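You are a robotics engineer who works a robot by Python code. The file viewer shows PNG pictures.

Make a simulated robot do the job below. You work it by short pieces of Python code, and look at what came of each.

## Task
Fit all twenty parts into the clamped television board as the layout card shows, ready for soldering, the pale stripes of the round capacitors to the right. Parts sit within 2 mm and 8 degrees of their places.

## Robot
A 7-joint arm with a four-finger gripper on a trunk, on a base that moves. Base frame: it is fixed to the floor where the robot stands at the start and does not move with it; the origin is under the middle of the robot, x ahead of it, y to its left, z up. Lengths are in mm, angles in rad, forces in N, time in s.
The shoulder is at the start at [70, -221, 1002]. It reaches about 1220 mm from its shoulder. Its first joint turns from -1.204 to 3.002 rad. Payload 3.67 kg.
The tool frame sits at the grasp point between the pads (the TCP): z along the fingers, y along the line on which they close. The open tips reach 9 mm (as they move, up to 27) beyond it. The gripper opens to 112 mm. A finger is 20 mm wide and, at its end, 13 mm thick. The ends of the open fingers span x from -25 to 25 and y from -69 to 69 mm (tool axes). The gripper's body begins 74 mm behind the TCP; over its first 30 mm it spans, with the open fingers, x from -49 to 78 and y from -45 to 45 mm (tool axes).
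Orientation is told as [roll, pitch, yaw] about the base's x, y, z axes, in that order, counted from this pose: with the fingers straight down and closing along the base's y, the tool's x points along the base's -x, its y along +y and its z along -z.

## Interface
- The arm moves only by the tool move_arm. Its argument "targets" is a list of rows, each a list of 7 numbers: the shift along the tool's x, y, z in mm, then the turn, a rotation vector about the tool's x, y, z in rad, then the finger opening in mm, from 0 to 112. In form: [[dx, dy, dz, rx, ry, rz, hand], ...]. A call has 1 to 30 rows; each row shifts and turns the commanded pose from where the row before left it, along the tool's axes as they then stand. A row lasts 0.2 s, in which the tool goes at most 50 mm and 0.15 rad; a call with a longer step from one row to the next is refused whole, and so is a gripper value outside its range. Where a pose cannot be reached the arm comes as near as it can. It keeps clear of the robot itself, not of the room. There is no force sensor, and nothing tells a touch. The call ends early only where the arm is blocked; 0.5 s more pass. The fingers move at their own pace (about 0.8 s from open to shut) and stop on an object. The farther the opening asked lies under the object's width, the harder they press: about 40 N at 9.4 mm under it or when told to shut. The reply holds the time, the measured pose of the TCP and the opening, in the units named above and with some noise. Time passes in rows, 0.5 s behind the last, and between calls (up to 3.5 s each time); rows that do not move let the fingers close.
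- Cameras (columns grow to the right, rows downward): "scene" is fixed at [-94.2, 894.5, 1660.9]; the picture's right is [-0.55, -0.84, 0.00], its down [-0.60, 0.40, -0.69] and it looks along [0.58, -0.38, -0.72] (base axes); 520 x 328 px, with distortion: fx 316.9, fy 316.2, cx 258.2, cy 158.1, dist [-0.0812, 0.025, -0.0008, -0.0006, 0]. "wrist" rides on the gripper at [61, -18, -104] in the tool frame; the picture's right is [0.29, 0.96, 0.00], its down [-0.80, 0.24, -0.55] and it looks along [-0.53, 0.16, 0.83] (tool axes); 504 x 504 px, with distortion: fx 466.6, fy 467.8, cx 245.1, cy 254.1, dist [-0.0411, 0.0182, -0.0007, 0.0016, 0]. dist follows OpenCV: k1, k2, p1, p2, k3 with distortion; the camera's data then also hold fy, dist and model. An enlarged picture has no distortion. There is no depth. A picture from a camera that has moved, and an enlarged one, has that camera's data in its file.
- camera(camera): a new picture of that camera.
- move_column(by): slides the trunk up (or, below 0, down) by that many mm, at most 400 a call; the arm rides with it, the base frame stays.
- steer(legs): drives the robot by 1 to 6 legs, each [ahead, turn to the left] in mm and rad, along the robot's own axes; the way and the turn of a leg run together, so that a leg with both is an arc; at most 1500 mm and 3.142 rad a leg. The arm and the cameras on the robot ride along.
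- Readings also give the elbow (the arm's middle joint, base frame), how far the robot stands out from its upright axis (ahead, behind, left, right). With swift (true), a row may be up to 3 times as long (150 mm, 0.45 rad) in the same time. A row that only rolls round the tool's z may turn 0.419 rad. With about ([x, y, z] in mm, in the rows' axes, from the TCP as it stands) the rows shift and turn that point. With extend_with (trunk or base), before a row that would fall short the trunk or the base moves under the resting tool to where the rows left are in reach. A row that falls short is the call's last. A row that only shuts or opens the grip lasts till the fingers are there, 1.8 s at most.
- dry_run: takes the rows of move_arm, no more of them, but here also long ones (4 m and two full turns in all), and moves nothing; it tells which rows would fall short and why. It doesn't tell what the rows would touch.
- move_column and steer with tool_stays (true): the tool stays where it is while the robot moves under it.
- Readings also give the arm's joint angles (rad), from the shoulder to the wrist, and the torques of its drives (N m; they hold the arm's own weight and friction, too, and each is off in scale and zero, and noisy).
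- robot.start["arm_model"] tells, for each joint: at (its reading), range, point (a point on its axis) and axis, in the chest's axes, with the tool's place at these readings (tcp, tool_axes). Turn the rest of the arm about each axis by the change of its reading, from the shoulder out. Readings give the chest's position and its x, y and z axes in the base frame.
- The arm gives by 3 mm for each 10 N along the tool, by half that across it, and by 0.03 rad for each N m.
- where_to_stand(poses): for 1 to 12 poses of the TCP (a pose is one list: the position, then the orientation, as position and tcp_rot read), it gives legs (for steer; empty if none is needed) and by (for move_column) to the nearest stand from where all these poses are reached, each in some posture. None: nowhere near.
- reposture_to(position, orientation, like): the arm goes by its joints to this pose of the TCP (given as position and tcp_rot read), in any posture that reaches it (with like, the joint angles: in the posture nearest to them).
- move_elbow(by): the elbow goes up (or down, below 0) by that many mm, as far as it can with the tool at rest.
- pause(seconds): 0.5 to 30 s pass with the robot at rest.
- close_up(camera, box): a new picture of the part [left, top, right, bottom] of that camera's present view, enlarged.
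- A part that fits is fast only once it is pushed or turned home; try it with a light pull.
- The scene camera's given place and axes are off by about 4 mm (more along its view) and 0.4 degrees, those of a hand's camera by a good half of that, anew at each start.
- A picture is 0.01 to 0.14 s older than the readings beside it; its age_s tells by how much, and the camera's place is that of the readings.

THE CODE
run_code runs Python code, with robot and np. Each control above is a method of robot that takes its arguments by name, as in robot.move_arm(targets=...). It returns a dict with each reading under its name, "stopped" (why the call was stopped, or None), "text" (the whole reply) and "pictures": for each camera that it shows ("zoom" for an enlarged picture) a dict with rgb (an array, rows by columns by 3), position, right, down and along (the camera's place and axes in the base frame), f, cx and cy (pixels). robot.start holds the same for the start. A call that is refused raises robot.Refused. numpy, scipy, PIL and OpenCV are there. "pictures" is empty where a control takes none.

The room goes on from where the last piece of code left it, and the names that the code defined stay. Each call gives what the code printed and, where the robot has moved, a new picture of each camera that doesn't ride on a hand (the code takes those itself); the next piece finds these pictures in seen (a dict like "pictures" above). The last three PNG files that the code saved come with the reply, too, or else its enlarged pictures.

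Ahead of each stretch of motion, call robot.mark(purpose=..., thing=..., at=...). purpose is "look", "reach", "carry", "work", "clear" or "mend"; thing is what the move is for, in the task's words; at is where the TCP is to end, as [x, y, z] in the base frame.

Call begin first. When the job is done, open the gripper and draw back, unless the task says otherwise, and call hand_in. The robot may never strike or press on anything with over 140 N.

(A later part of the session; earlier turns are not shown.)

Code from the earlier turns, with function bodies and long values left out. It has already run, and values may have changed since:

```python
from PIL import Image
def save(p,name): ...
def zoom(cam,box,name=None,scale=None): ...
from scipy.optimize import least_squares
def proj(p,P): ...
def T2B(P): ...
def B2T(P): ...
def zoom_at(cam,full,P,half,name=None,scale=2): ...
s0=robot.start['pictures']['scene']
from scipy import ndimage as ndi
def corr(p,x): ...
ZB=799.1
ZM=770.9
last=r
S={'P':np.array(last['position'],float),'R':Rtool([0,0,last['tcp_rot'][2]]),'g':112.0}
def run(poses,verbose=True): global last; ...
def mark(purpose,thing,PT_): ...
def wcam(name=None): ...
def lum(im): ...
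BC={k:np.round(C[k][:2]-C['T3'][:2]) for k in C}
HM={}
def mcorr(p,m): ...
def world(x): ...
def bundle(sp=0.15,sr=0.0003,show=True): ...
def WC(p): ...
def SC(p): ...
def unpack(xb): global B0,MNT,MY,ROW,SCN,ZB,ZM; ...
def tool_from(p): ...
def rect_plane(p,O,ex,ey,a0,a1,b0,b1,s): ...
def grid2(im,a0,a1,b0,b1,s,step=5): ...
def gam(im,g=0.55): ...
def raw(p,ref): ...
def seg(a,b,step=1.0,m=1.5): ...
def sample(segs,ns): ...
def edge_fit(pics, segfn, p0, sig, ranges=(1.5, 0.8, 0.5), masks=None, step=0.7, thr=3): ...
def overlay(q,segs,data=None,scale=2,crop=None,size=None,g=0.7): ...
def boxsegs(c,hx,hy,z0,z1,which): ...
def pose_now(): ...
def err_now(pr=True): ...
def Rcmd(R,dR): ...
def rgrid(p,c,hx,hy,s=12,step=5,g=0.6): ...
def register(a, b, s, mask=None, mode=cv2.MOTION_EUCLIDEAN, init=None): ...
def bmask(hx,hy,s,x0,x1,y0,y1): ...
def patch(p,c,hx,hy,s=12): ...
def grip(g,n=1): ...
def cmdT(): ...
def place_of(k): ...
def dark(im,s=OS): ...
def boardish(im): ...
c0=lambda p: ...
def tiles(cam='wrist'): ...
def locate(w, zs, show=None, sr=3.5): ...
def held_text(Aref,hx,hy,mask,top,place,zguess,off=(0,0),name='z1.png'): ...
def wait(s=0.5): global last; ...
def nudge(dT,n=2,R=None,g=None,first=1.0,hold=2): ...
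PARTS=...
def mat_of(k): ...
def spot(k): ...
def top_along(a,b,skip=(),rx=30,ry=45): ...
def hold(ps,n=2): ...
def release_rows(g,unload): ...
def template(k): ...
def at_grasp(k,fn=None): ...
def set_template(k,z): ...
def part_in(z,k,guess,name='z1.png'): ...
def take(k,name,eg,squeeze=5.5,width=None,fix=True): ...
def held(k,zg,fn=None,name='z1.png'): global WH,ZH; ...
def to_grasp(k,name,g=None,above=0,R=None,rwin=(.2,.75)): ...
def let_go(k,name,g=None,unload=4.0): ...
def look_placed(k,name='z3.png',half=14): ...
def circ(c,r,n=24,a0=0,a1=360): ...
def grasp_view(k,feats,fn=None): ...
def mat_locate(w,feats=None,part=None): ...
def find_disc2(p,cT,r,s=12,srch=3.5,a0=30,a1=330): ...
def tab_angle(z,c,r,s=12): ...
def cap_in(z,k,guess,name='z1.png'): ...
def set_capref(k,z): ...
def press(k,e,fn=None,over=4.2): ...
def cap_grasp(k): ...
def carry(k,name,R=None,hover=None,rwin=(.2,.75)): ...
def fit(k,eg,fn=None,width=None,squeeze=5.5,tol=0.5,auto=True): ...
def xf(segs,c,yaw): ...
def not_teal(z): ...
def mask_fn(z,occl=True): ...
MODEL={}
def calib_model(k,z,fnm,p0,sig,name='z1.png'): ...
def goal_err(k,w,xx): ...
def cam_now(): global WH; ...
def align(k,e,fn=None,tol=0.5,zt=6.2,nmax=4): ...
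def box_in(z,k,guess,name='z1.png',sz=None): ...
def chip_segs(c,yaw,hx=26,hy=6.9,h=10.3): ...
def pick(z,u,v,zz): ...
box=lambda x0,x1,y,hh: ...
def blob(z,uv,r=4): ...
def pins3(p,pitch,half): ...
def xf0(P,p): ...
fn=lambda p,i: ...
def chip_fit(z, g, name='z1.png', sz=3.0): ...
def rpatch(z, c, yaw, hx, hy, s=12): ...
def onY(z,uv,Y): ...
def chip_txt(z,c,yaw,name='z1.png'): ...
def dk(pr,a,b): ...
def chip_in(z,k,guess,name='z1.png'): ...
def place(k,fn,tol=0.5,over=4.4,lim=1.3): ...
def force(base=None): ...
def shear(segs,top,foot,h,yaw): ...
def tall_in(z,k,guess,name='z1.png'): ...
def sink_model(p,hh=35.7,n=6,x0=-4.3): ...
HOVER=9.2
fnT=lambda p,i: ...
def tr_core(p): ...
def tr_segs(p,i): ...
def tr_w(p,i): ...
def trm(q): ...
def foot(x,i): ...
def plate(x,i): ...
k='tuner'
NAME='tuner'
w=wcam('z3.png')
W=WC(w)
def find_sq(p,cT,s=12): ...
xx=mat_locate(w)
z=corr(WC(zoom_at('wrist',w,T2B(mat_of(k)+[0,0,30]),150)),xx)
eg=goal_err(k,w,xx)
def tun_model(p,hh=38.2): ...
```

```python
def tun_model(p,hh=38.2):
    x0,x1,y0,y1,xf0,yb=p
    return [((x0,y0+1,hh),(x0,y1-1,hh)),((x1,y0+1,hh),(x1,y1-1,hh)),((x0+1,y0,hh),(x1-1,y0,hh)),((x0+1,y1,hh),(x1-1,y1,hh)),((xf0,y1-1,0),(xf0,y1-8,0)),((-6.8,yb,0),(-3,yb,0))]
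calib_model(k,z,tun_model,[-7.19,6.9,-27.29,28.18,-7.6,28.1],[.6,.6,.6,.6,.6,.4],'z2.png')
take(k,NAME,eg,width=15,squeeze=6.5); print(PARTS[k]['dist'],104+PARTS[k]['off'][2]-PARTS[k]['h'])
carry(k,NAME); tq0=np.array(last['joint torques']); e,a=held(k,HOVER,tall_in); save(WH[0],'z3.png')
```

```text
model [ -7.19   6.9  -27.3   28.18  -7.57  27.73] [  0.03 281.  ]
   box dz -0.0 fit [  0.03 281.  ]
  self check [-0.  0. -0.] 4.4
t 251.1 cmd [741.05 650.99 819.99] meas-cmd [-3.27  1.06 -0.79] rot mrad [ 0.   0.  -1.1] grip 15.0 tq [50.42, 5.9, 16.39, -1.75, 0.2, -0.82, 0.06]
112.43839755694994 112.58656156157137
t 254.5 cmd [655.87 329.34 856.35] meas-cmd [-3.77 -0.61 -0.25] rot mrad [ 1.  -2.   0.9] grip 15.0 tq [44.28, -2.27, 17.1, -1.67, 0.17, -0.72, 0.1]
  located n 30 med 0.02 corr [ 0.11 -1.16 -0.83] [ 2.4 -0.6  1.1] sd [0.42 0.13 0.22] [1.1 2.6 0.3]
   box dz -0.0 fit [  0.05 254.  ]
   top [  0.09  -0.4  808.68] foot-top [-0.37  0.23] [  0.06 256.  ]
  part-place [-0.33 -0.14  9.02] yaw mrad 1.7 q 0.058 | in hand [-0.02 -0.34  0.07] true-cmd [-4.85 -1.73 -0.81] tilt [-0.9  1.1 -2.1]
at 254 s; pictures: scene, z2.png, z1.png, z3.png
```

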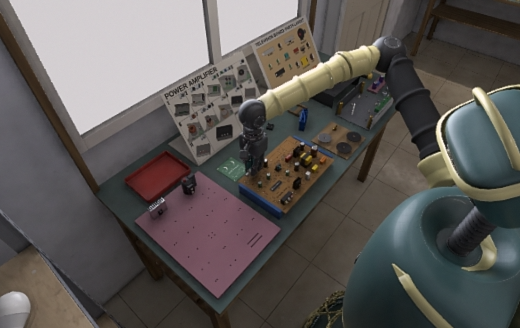

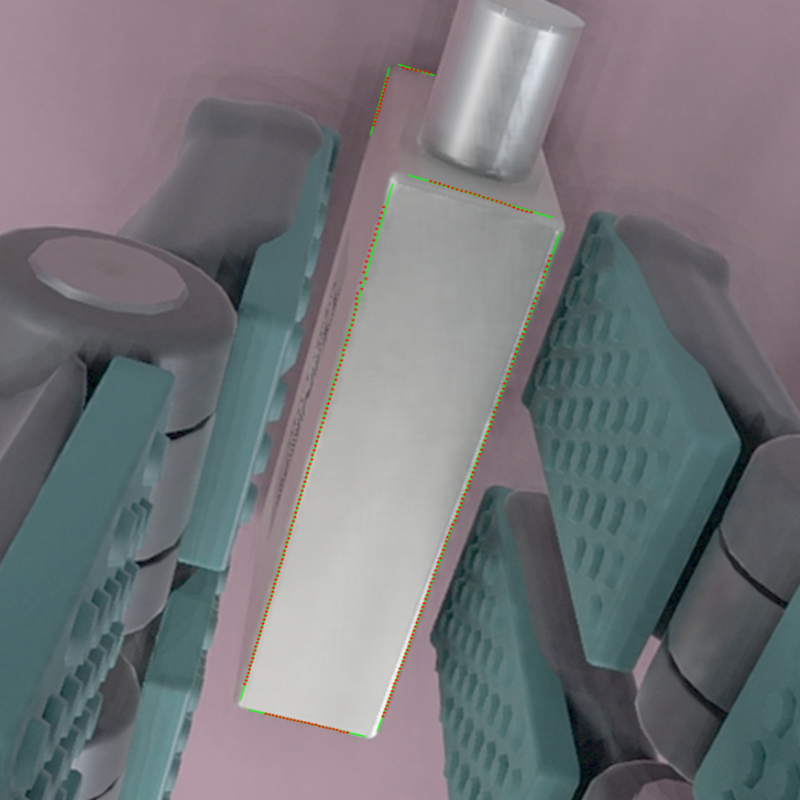

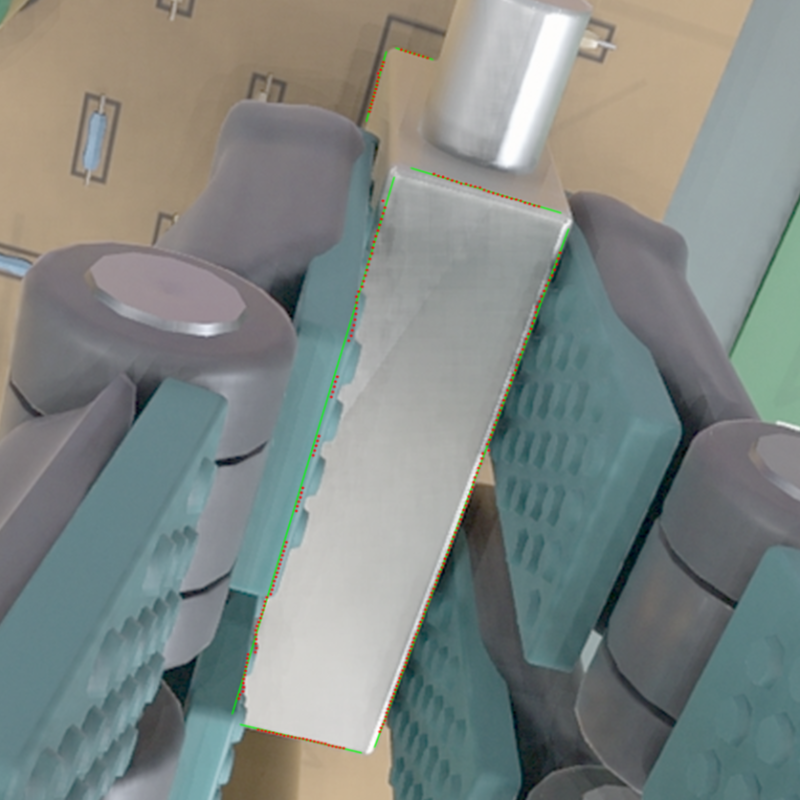

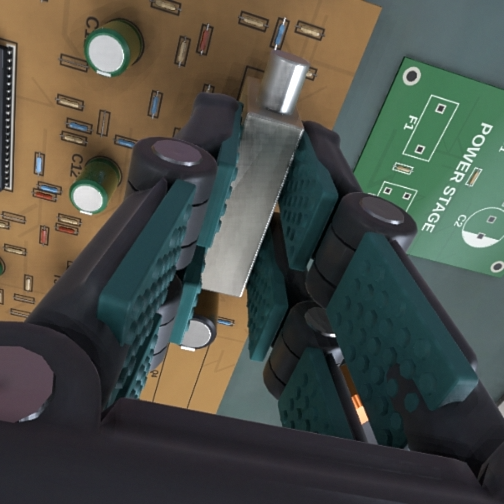

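```python
def press(k,e,fn=None,over=4.2,lat=0.8):
    mark('work',NAME,place_of(PARTS[k]['k'])+PARTS[k]['off'])
    P0=S['P']-lat*T2B([e[0],e[1],0]); tot=e[2]+over
    run(hold([(P0+[0,0,-tot*f],S['R'],S['g']) for f in (.12,.26,.44,.63,.82,1)],1)); return held(k,0,fn)
e,a=press(k,e,tall_in,over=4.8); print(force(tq0))
```

```text
t 255.9 cmd [656.13 329.45 842.53] meas-cmd [-4.11 -1.32  3.67] rot mrad [ 2.  -4.   3.9] grip 15.0 tq [37.49, -3.5, 12.32, 0.27, 0.31, -0.77, 0.07]
  located n 24 med 0.018 corr [ 0.02  0.38 -1.05] [ 1.5 -1.2  0.7] sd [0.24 0.2  0.23] [1.5 1.6 0.4]
   box dz -0.01 fit [  0.05 255.  ]
   top [  0.21  -0.58 799.36] foot-top [-0.13  0.86] [  0.06 255.  ]
  part-place [ 0.06  0.39 -0.31] yaw mrad 3.2 q 0.058 | in hand [-0.38 -0.87  0.02] true-cmd [-5.08 -1.84  3.63] tilt [ 0.2 -3.  -1.2]
[ 0.53 -0.55 11.09]
at 256 s; pictures: scene, z1.png
```

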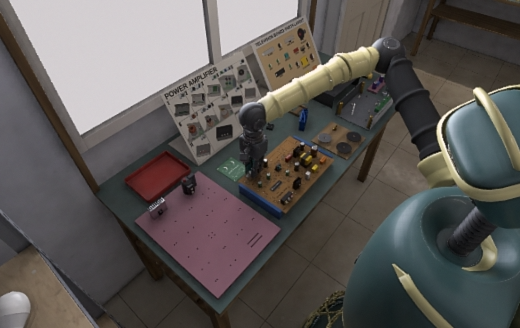

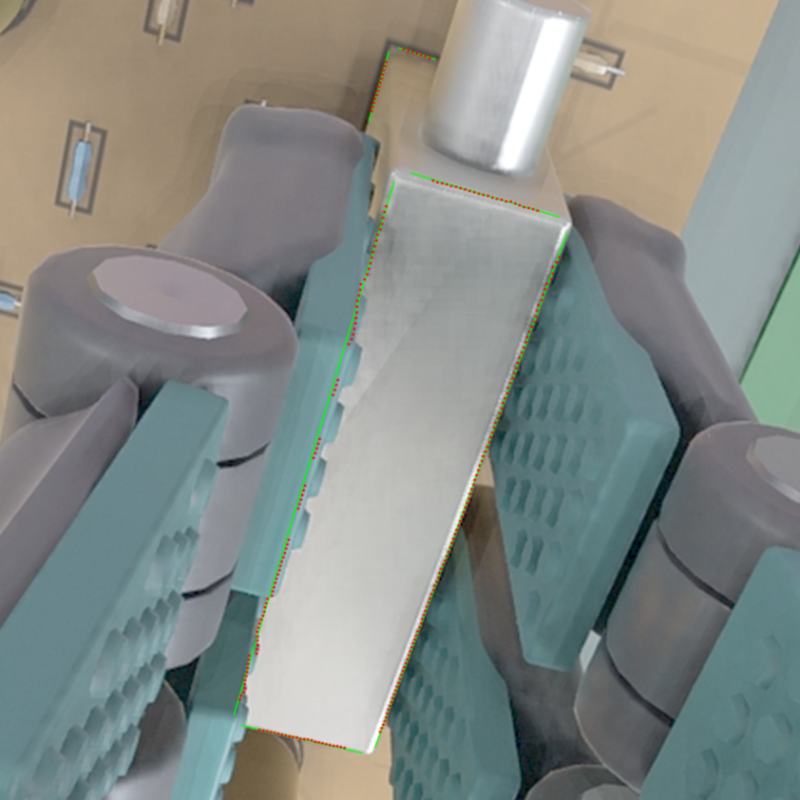

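```python
pl=place_of('TU1'); zs=SC(zoom_at('scene',s0,T2B(pl+[0,0,14]),17))
Image.fromarray(np.vstack([overlay(zs,[],None,1.7,g=0.6),overlay(zs,boxsegs(pl,7.5,28,ZB,ZB+38.2,'bf bl tl vfl vbl'),None,1.7,g=0.6)])).save('z2.png')
zs=SC(zoom_at('scene',s0,T2B(mat_of('wide')+[0,0,28]),22)); 
Image.fromarray(overlay(zs,boxsegs(mat_of('wide'),9,29,ZM,ZM+51,'bf bl tl tf tb tr vfl vbl'),None,2,g=0.6)).save('z3.png')
```

```text
at 256 s; pictures: z2.png, z3.png
```

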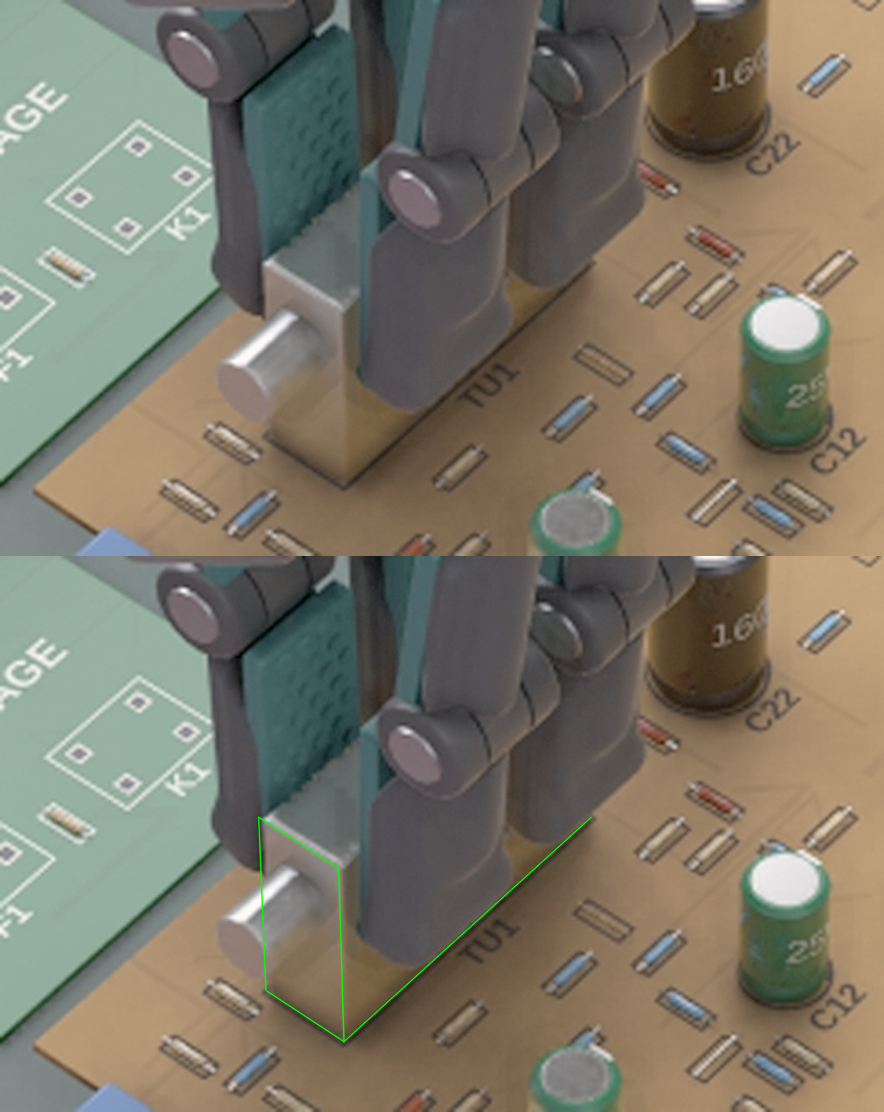

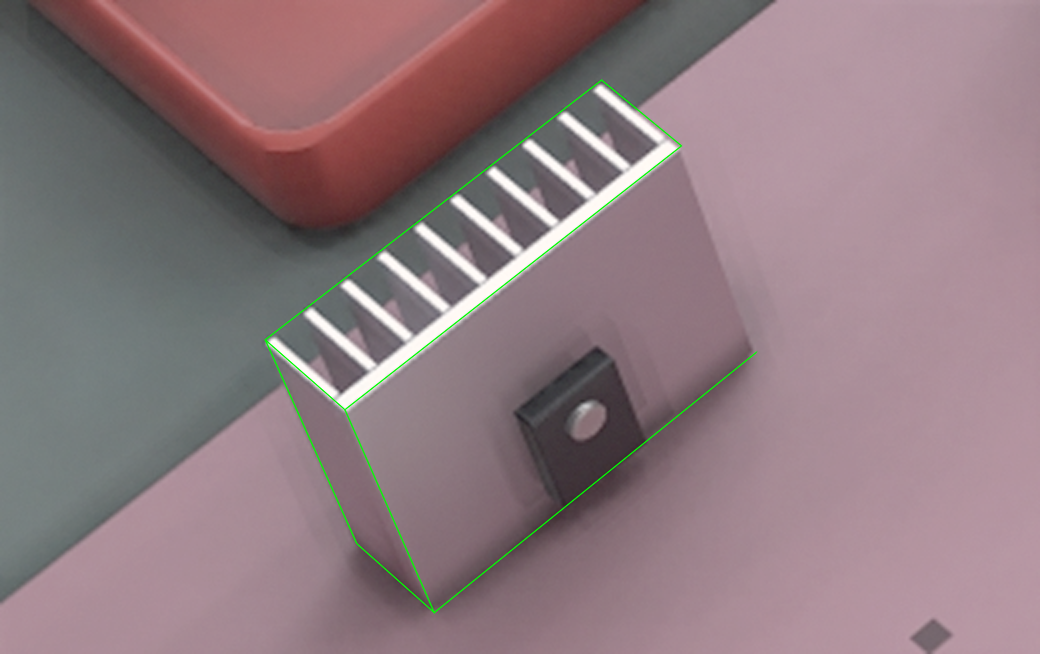

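```python
let_go(k,NAME,g=23,unload=4.4)
k='wide'; NAME='wide sink'; PARTS[k]['half']=160; PARTS[k]['tip']=32.5; EM=np.array([-3.9,-1.0,-1.3])
G=to_grasp(k,NAME,g=28); w=wcam('z3.png'); xx=mat_locate(w)
z=corr(WC(zoom_at('wrist',w,T2B(mat_of(k)+[0,0,40]),160)),xx); eg=goal_err(k,w,xx)
Image.fromarray(overlay(z,boxsegs(mat_of(k),9,29,ZM,ZM+51,'tf tb tl tr bl vfl vbl'),None,2,g=0.8)).save('z1.png')
look_placed('tuner','z2.png',20)
```

```text
t 260.1 cmd [806.85 640.99 832.09] meas-cmd [-4.41 -0.65 -0.59] rot mrad [ 2.   2.  -0.1] grip 28.5 tq [52.17, 5.67, 15.39, -2.78, 0.26, -0.59, 0.02]
  mat corr ['tuner'] [ 0.84 -0.42 -0.32] [-0.13 -0.23  0.14] true-cmd [-4.34 -0.9  -0.38] res [0. 0.]
  tool-goal [-0.44  0.1   0.92]
at 260 s; pictures: scene, z3.png, z1.png, z2.png
```

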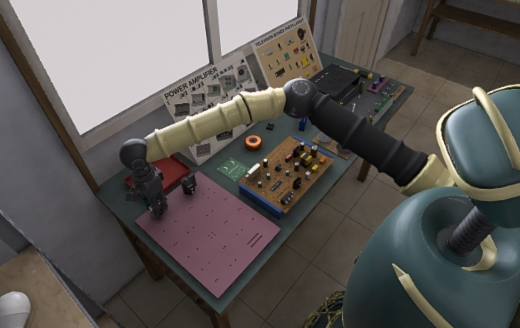

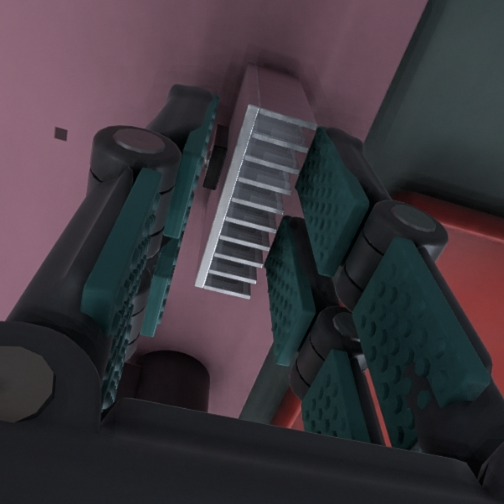

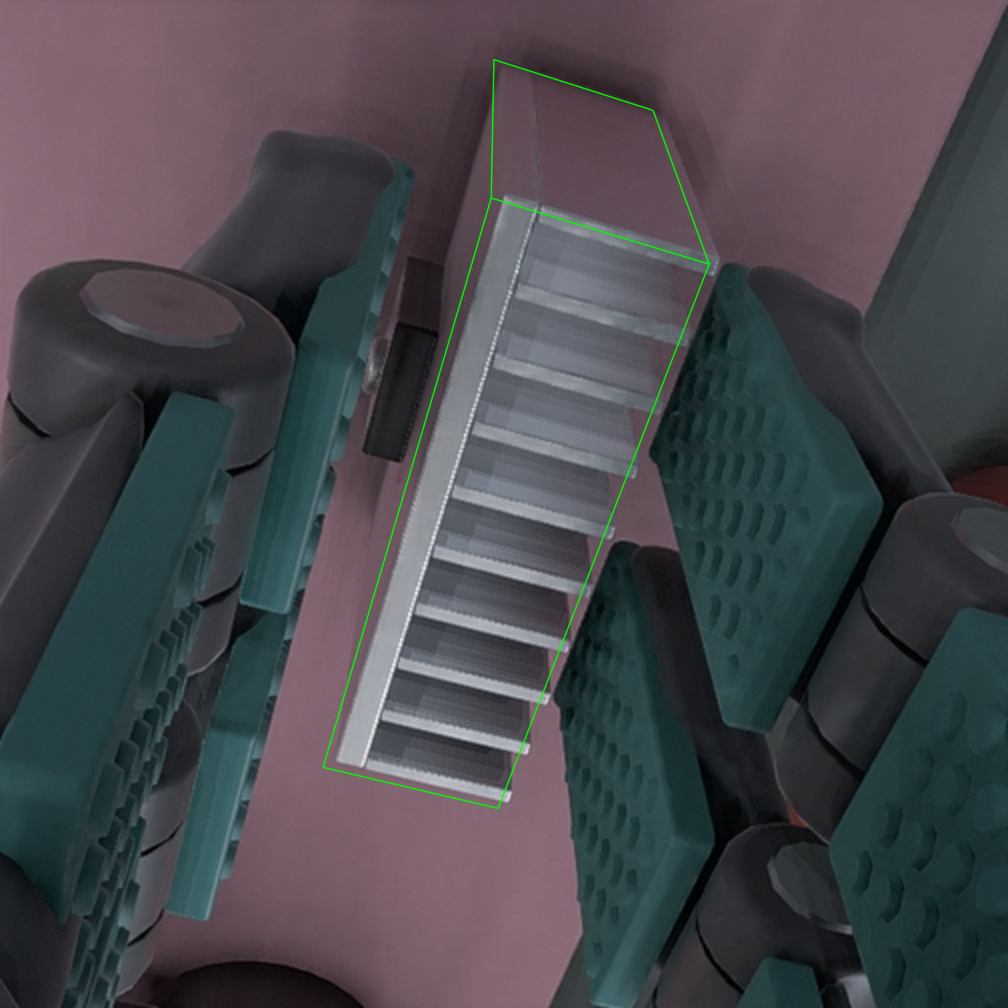

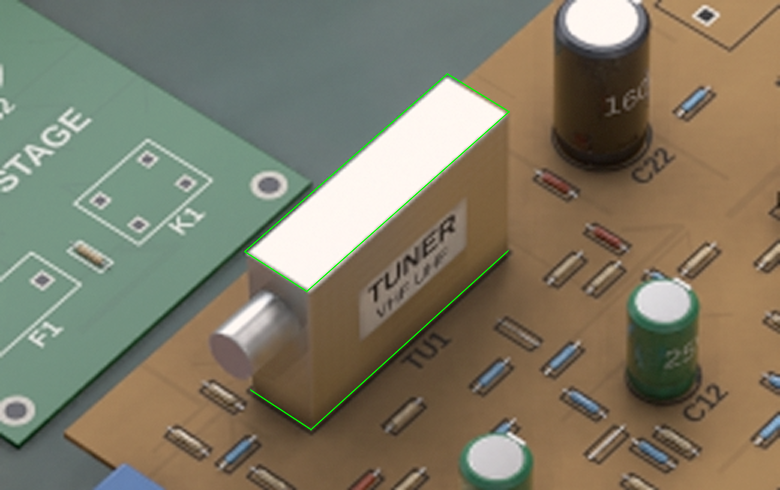

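```python
m=mat_of(k); zsW=zs; zW=z; wW=w
def wide_segs(hx,hy,hh,t,i):
    if i==0:
        sg=[((-hx,-hy+1,hh),(-hx,hy-1,hh)),((-hx+1,hy,hh),(hx-1,hy,hh)),((-hx+1,-hy,hh),(hx-1,-hy,hh)),((hx,hy,4),(hx,hy,hh-2)),((-hx+1,hy,0),(hx-1,hy,0))]
        for j in range(10):
            ya=hy-(2*hy-t)*j/9
            sg.append(((hx,ya,hh),(hx,ya-t,hh)))
            if 3<j<9: sg.append(((-hx+5,ya-t,hh),(hx-1,ya-t,hh)))
    else:
        sg=boxsegs(np.zeros(3),hx,hy,0,hh,'tf tl tr vfl vbl vfr bl')
    return sg
fn=lambda p,i:xf(wide_segs(p[3],p[4],p[5],p[6],i),m+[p[0],p[1],0]+(p[7:10] if i==0 else 0),p[2])
p,d,e=edge_fit([zW,zsW],fn,[0,0,0,9,29,50.3,1.4,0.8,0,0],[1,1,.01,.5,.5,1,.3,1,1,1],ranges=(1,.6,.4,.3),masks=[mask_fn(zW),None],step=.5,thr=1.2); print(p,e); pW=p
Image.fromarray(overlay(zW,fn(p,0),d[0],2,g=0.8)).save('z1.png'); Image.fromarray(overlay(zsW,fn(p,1),d[1],2,g=0.8)).save('z2.png')
```

```text
[ 1.96 -0.44  0.    8.94 28.99 47.92  1.43 -0.96  0.84  2.34] (0.016896162392044327, 970)
at 260 s; pictures: z1.png, z2.png
```

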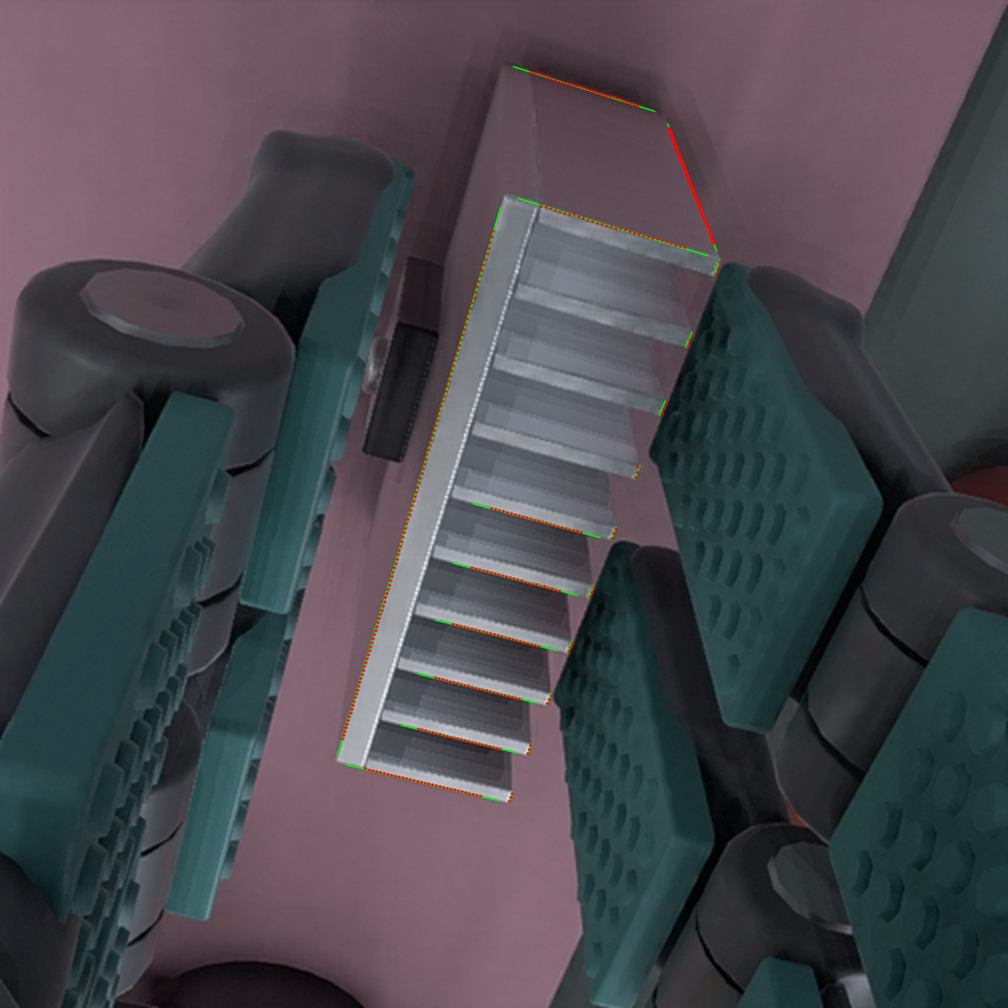

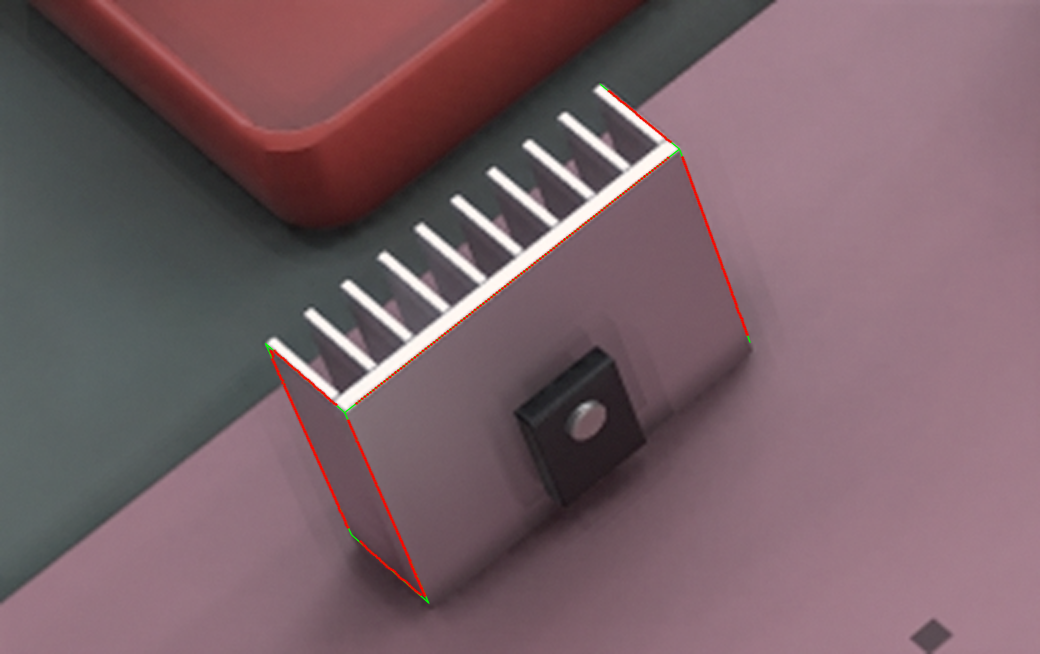

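```python
p=PARTS[k]; p['m']=(p['m'][0]+1.0,p['m'][1]+0.4); p['h']=50.2; print(mat_of(k))
MODEL[k]=wide_segs(8.94,28.99,50.2,1.43,0); p['dist']=zW['position'][2]-ZM-50.26
c,a,q=tall_in(zW,k,mat_of(k),'z2.png'); print(c-mat_of(k),a)
eg=goal_err(k,w,xx)
take(k,NAME,eg,width=18,squeeze=6.5); print(PARTS[k]['dist'],104+PARTS[k]['off'][2]-PARTS[k]['h'])
carry(k,NAME); tq0=np.array(last['joint torques']); e,a=held(k,HOVER,tall_in); save(WH[0],'z3.png')
```

```text
[803.95 640.39 771.29]
   box dz -0.01 fit [  0.02 437.  ]
   top [  0.01  -0.   771.34] foot-top [ 0.24 -0.34] [  0.03 437.  ]
[ 0.27 -0.38  0.05] 0.003117578114653071
  tool-goal [-1.44 -0.3   0.92]
t 260.8 cmd [808.01 640.99 832.09] meas-cmd [-3.33 -1.22  0.61] rot mrad [ 2.   2.  -0.1] grip 17.8 tq [53.55, 5.39, 15.8, -3.07, 0.18, -0.63, 0.15]
114.07997137640427 114.22104459582992
t 264.9 cmd [657.87 205.06 869.99] meas-cmd [-4.47 -2.65  0.01] rot mrad [ 3.  -0.   1.9] grip 17.8 tq [41.77, -6.42, 17.2, -1.51, 0.26, -0.67, 0.08]
  located n 42 med 0.015 corr [-0.93 -0.68 -0.49] [ 4.8 -0.7  1. ] sd [0.2  0.22 0.16] [1.4 1.1 0.3]
   box dz -0.01 fit [  0.07 416.  ]
   top [ -1.    -1.6  808.57] foot-top [0.3  0.14] [  0.04 414.  ]
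  part-place [-0.67 -1.44  8.91] yaw mrad 6.6 q 0.035 | in hand [-0.66 -0.84 -0.03] true-cmd [-5.84 -3.53 -1.02] tilt [ 3.8 -0.5 -2. ]
at 265 s; pictures: scene, z2.png, z1.png, z3.png
```

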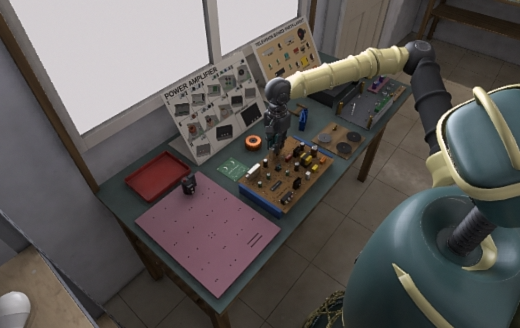

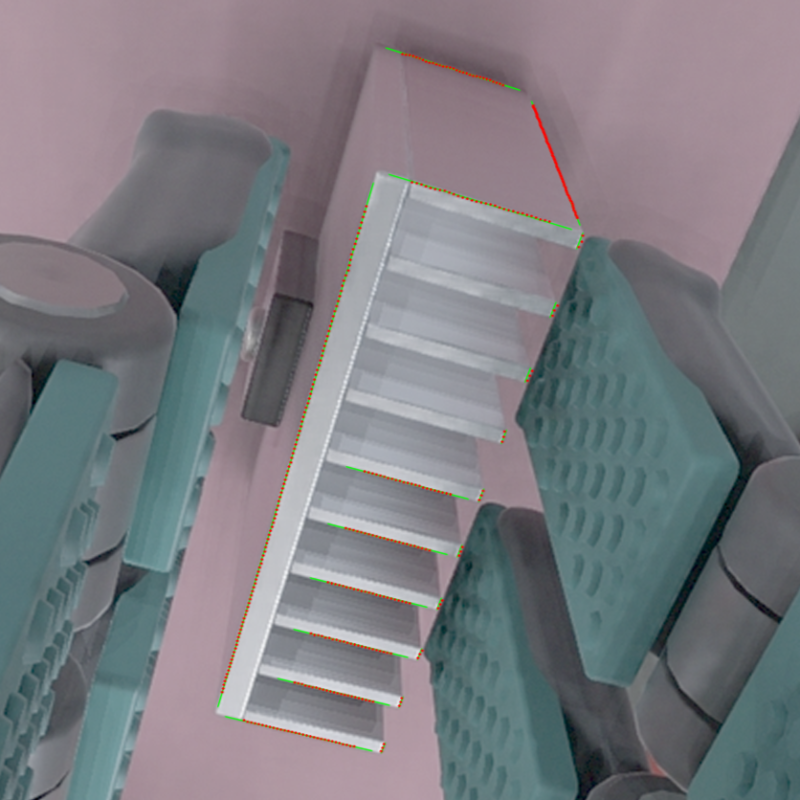

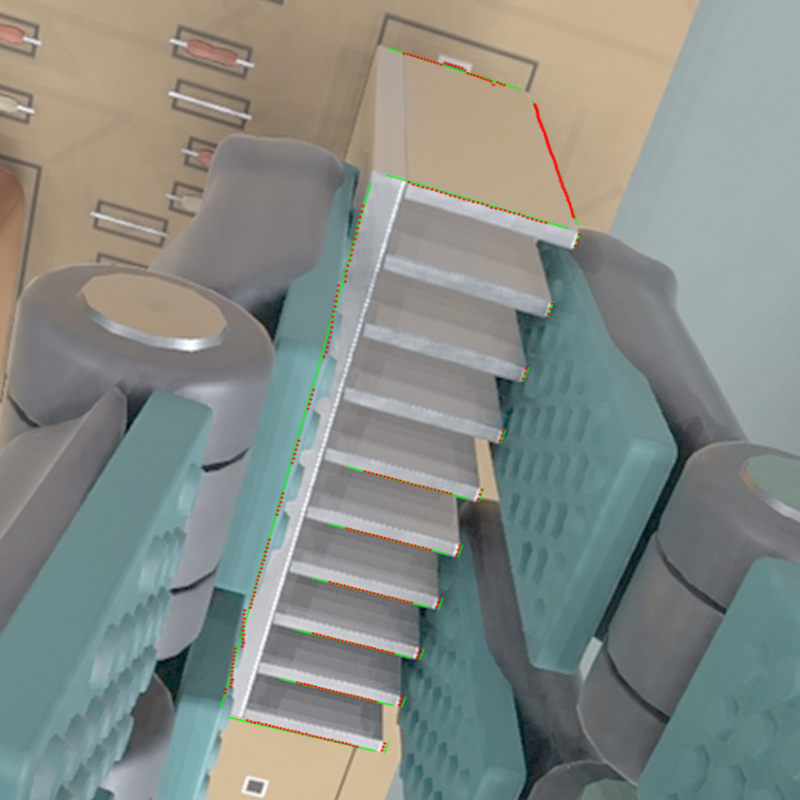

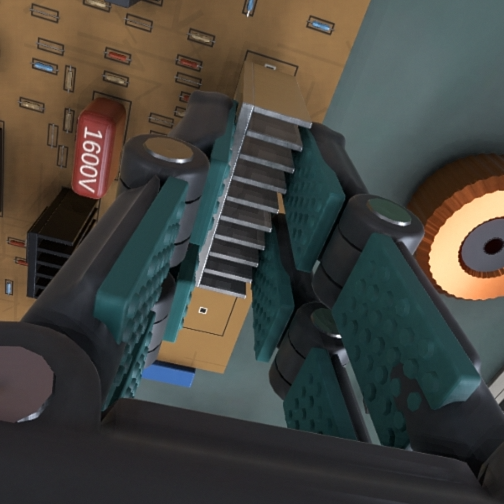

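```python
pl=place_of('Q4'); zs=SC(zoom_at('scene',s0,T2B(pl+[0,22,6]),9))
sg=boxsegs(pl+e,9,29,pl[2]+e[2],pl[2]+e[2]+50,'bf bl vfl vbl')+[(pl+e+[0,25,0],pl+e+[0,25,-6.5])]
Image.fromarray(np.vstack([overlay(zs,[],None,1.7,g=0.7),overlay(zs,sg,None,1.7,g=0.7)])).save('z2.png')
zs=SC(zoom_at('scene',s0,T2B(mat_of(k)+[-20,0,0]),25))
for c in [mat_of(k)+[0,25,0],mat_of(k)+[0,-25,0],mat_of('tuner')+[0,24,0],mat_of('tuner')+[0,-24,0]]:
    zz=SC(zoom_at('scene',s0,T2B(c),12)); q=find_sq(zz,c); print(c,None if q is None else q-c)
Image.fromarray(overlay(zs,boxsegs(mat_of(k),9,29,ZM,ZM,'tf tb tl tr'),None,2,g=0.7)).save('z3.png')
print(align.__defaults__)
```

```text
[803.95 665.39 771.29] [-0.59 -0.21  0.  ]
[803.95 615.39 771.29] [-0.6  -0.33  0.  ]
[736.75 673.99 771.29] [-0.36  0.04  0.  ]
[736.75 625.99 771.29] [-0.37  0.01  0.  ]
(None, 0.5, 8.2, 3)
at 265 s; pictures: z2.png, z3.png
```

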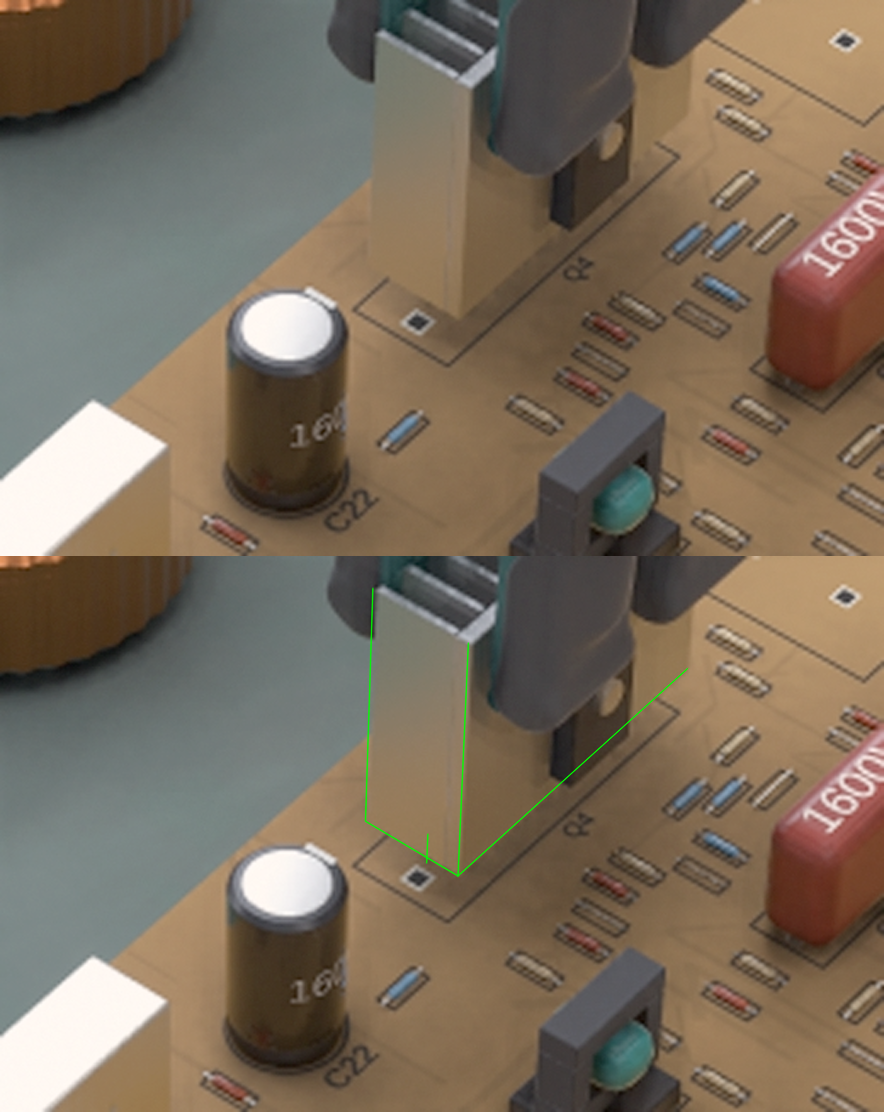

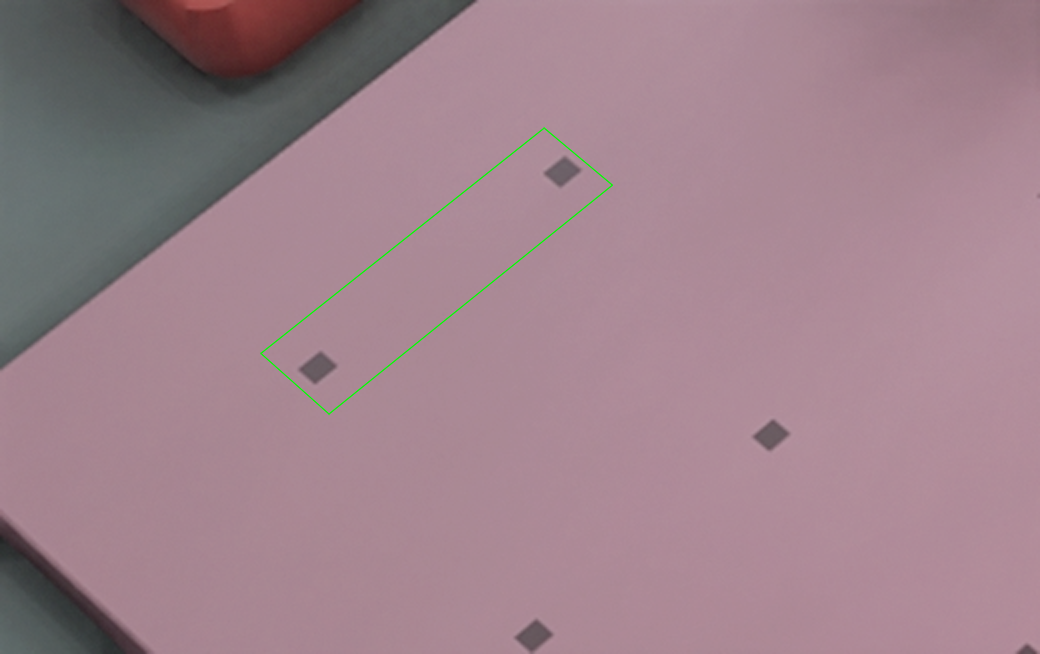

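```python
e=np.array([-0.9,-1.4,e[2]])
e,ok=align(k,e,tall_in,0.5); print(e,ok)
if ok:
    tq0=np.array(last['joint torques']); e,a=press(k,e,tall_in,over=4.8,lat=0.6); print(force(tq0))
```

```text
t 265.8 cmd [658.31 205.6  869.15] meas-cmd [-4.94 -3.28  0.05] rot mrad [ 3.  -0.   1.9] grip 17.8 tq [40.82, -6.41, 17.23, -1.17, 0.19, -0.66, 0.06]
  located n 43 med 0.014 corr [-0.88 -0.69  0.25] [ 5.2 -0.7  0.4] sd [0.19 0.22 0.15] [1.3 1.1 0.3]
  now [-0.52 -1.15  8.25]
t 266.7 cmd [658.49 206.01 869.06] meas-cmd [-5.15 -3.79  0.14] rot mrad [ 3.  -0.   1.9] grip 17.8 tq [41.69, -5.7, 17.15, -0.54, 0.17, -0.66, 0.06]
  located n 43 med 0.014 corr [-0.87 -0.68  0.22] [ 5.1 -0.7  0.4] sd [0.19 0.22 0.16] [1.4 1.1 0.3]
  now [-0.56 -1.23  8.22]
t 267.6 cmd [658.62 206.31 869.02] meas-cmd [-5.16 -2.66 -0.72] rot mrad [ 3.  -0.   1.9] grip 17.8 tq [41.33, -5.75, 17.08, -1.14, 0.11, -0.67, 0.1]
  located n 43 med 0.017 corr [ 0.4   0.64 -0.24] [ 4.7 -2.4  1.1] sd [0.19 0.22 0.16] [1.4 1.1 0.3]
  now [-0.28 -0.23  8.68]
[-0.28 -0.23  8.68] True
t 269.1 cmd [658.79 206.45 855.55] meas-cmd [-3.15 -2.83  4.55] rot mrad [-1.   1.   1.9] grip 17.8 tq [34.62, -7.46, 13.76, 1.58, 0.43, -1.98, 0.16]
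  located n 43 med 0.016 corr [-1.52 -0.35  0.04] [ 3.2 -0.7  1. ] sd [0.18 0.2  0.15] [1.3 1.  0.3]
   box dz -0.01 fit [  0.06 418.  ]
   top [  0.85   0.14 799.01] foot-top [-0.59 -0.16] [  0.04 420.  ]
  part-place [ 0.2  -0.04 -0.65] yaw mrad -0.0 q 0.035 | in hand [ 0.18 -0.07  0.29] true-cmd [-5.04 -2.75  4.18] tilt [-3.5  0.7 -1.5]
[-1.12 -4.87 11.03]
at 269 s; pictures: scene, z1.png
```

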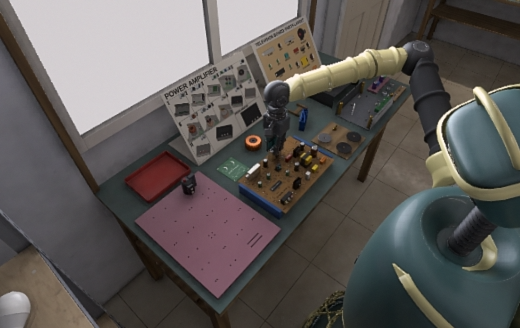

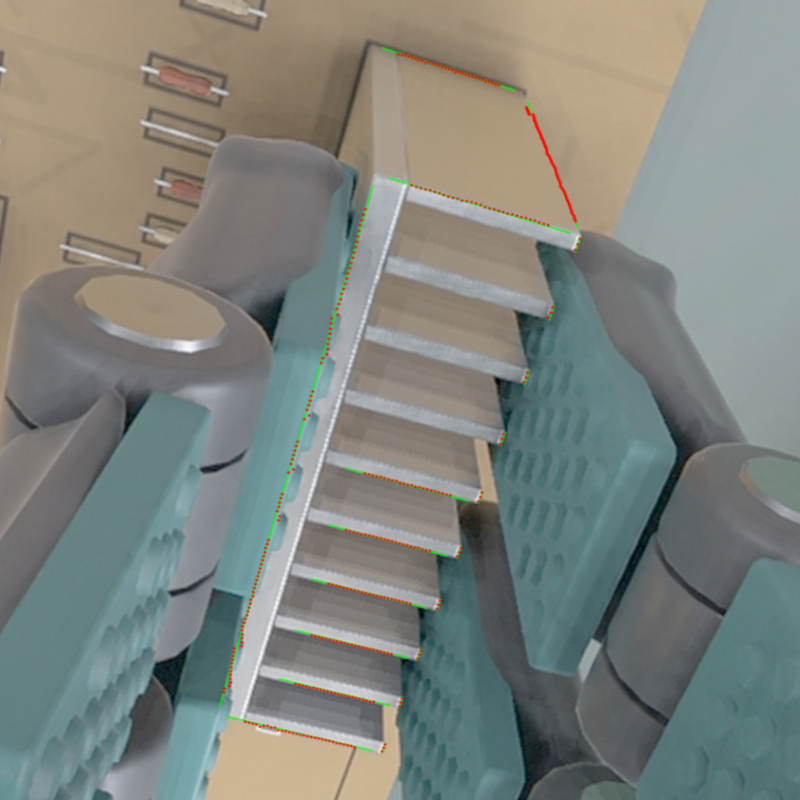

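```python
zs=SC(zoom_at('scene',s0,T2B(pl+[0,5,14]),14))
sg=boxsegs(pl,9,29,pl[2],pl[2]+50,'bf bl vfl vbl tl')
Image.fromarray(np.vstack([overlay(zs,[],None,1.7,g=0.7),overlay(zs,sg,None,1.7,g=0.7)])).save('z2.png')
mf=np.array([803.7,510.0,ZM]); zsF=SC(zoom_at('scene',s0,T2B(mf+[0,0,30]),20))
sg=circ(mf,20)+circ(mf+[0,0,50],20)
Image.fromarray(overlay(zsF,sg,None,2,g=0.45)).save('z3.png')
print(mat_of('flyback'),B2T(zsF['position']))
```

```text
[802.95 509.99 771.29] [ 165.46  882.81 1661.13]
at 269 s; pictures: z2.png, z3.png
```

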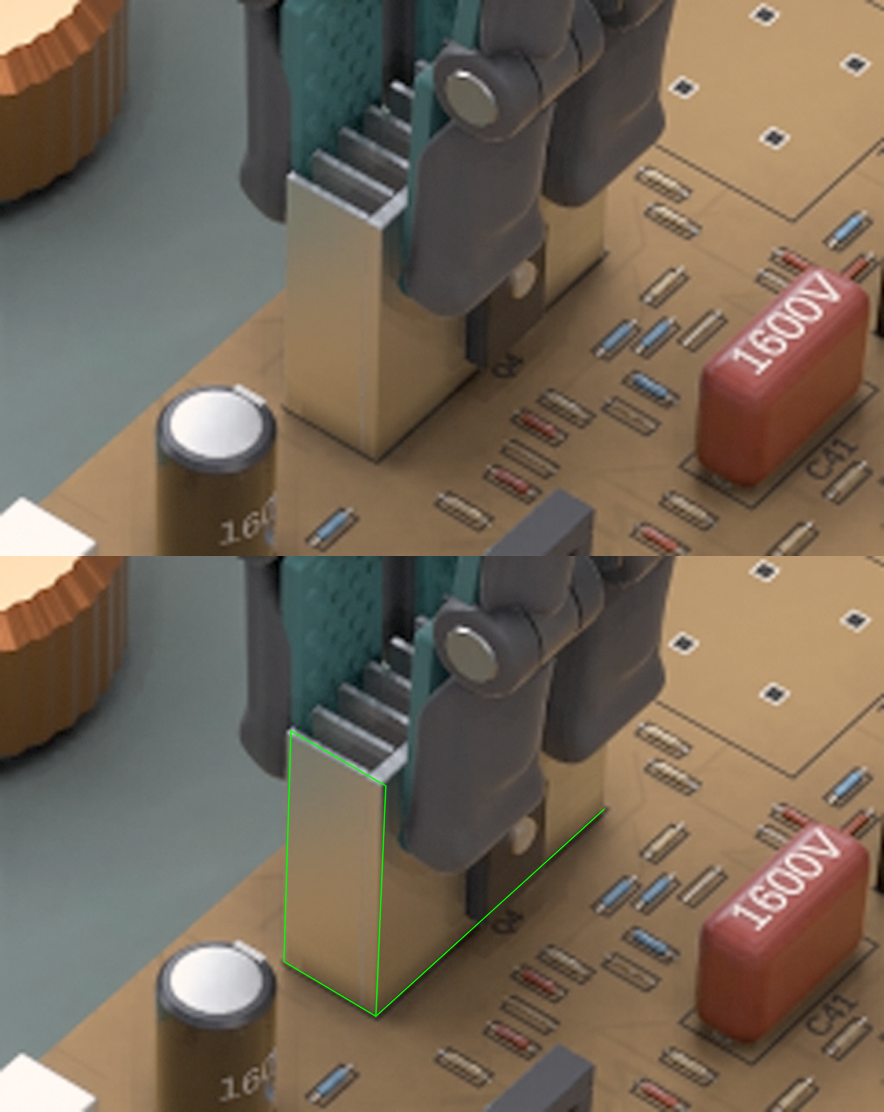

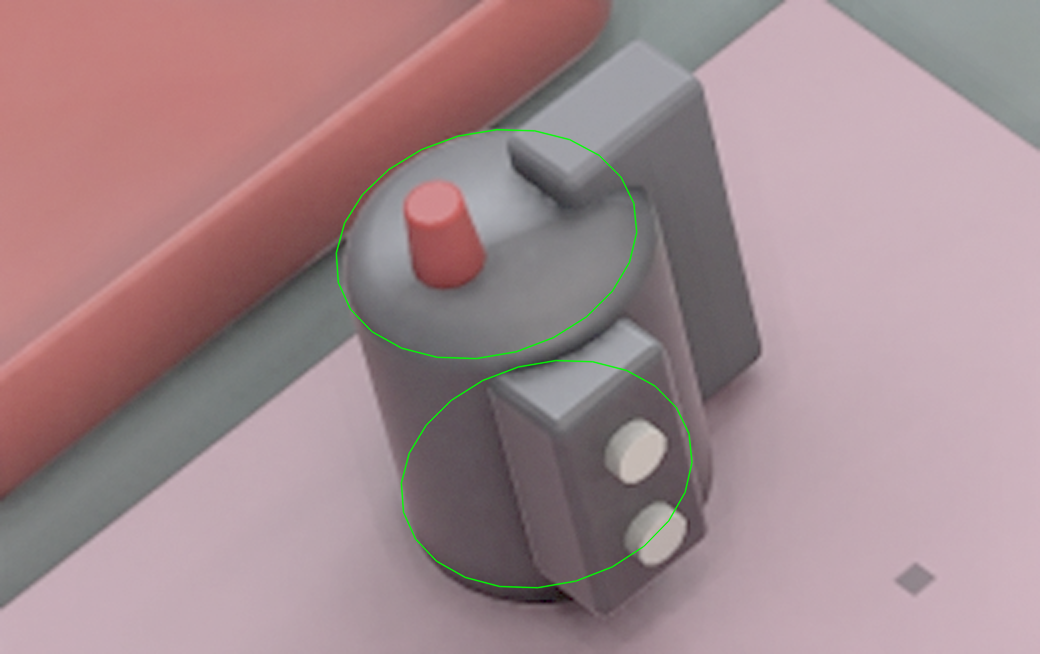

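```python
def pj(P): return (proj(zsF,T2B(P))+.5)*2-.5
def sil(c,R,z,cam):
    d=cam[:2]-c; L=np.linalg.norm(d); b=np.arctan2(d[1],d[0]); aa=np.arccos(R/L)
    return [np.r_[c+R*np.array([np.cos(b+s*aa),np.sin(b+s*aa)]),z] for s in(1,-1)]
cam=B2T(zsF['position'])
def dline(q,a,b):
    a,b=pj([a,b]); t=(b-a)/np.linalg.norm(b-a); return (q[0]-a[0])*t[1]-(q[1]-a[1])*t[0]
def res(x):
    cx,cy,R,bx,bw,bz1,bz0,ky,kt,kz1,kz0,ky0=x; c=np.array([cx,cy]); r=[]
    for P,q in [((cx-bx,cy+bw,ZM+bz1),(556,428)),((cx-bx,cy-bw,ZM+bz1),(667,347)),((cx-bx,cy+bw,ZM+bz0),(603,618)),((cx-bx,cy-bw,ZM+bz0),(707,534)),
                ((cx-np.sqrt(R*R-bw*bw),cy+bw,ZM+bz1),(490,379)),((cx-np.sqrt(R*R-bw*bw),cy-bw,ZM+bz1),(626,315)),
                ((cx-kt,cy-ky,ZM+kz1),(704,80)),((cx+kt,cy-ky,ZM+kz1),(638,38)),((cx-kt,cy-ky,ZM+kz0),(763,356)),((cx-kt,cy-ky0,ZM+kz1),(568,182)),((cx+kt,cy-ky0,ZM+kz1),(506,140))]:
        r+=list(pj([P])[0]-q)
    s0_=sil(c,R,ZM,cam); s1_=sil(c,R,ZM+50,cam)
    li=0 if pj([s0_[0]])[0][0]<pj([s0_[1]])[0][0] else 1
    for q in[(407,518),(360,335)]: r.append(2*dline(q,s0_[li],s1_[li]))
    for q in[(711,455),(660,232)]: r.append(2*dline(q,s0_[1-li],s1_[1-li]))
    th=np.linspace(0,2*np.pi,720); U=pj(np.c_[cx+R*np.cos(th),cy+R*np.sin(th),ZM+0*th])
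    for q in[(535,603),(470,590),(430,560)]: r.append(2*np.linalg.norm(U-q,axis=1).min())
    return np.array(r)
so=least_squares(res,[802,509,21,29,10,45,5,32,6,60,2,3]); print(dict(zip('cx cy R bx bw bz1 bz0 ky kt kz1 kz0 ky0'.split(),so.x.round(2))),so.fun.round(1))
print(np.sqrt(np.diag(np.linalg.inv(so.jac.T@so.jac)))*2)
zc=zoom('scene',[299,30,319,46],'z1.png',2)
zs=SC(zoom_at('scene',s0,T2B(place_of('T4')),14)); Image.fromarray(overlay(zs,boxsegs(place_of('T4'),21,21,ZB,ZB,'tf tb tl tr'),None,2,g=0.7)).save('z2.png')
```

```text
{'cx': np.float64(801.08), 'cy': np.float64(510.66), 'R': np.float64(20.3), 'bx': np.float64(22.28), 'bw': np.float64(10.47), 'bz1': np.float64(42.81), 'bz0': np.float64(-1.41), 'ky': np.float64(33.41), 'kt': np.float64(6.19), 'kz1': np.float64(60.59), 'kz0': np.float64(1.46), 'ky0': np.float64(9.68)} [ -0.   -9.    7.1 -22.2   4.9   2.3  15.2  -7.2  41.4  21.5  23.6  -8.4  -2.8   0.7   1.5  -1.6   0.5  -0.1   0.3   2.2   0.5  -1.2   1.4  -7.9 -17.1 -21.3
   1.6   0.6   3.2]
[0.15 0.1  0.06 0.23 0.11 0.3  0.44 0.19 0.16 0.3  0.53 0.22]
at 269 s; pictures: z1.png, z2.png
```

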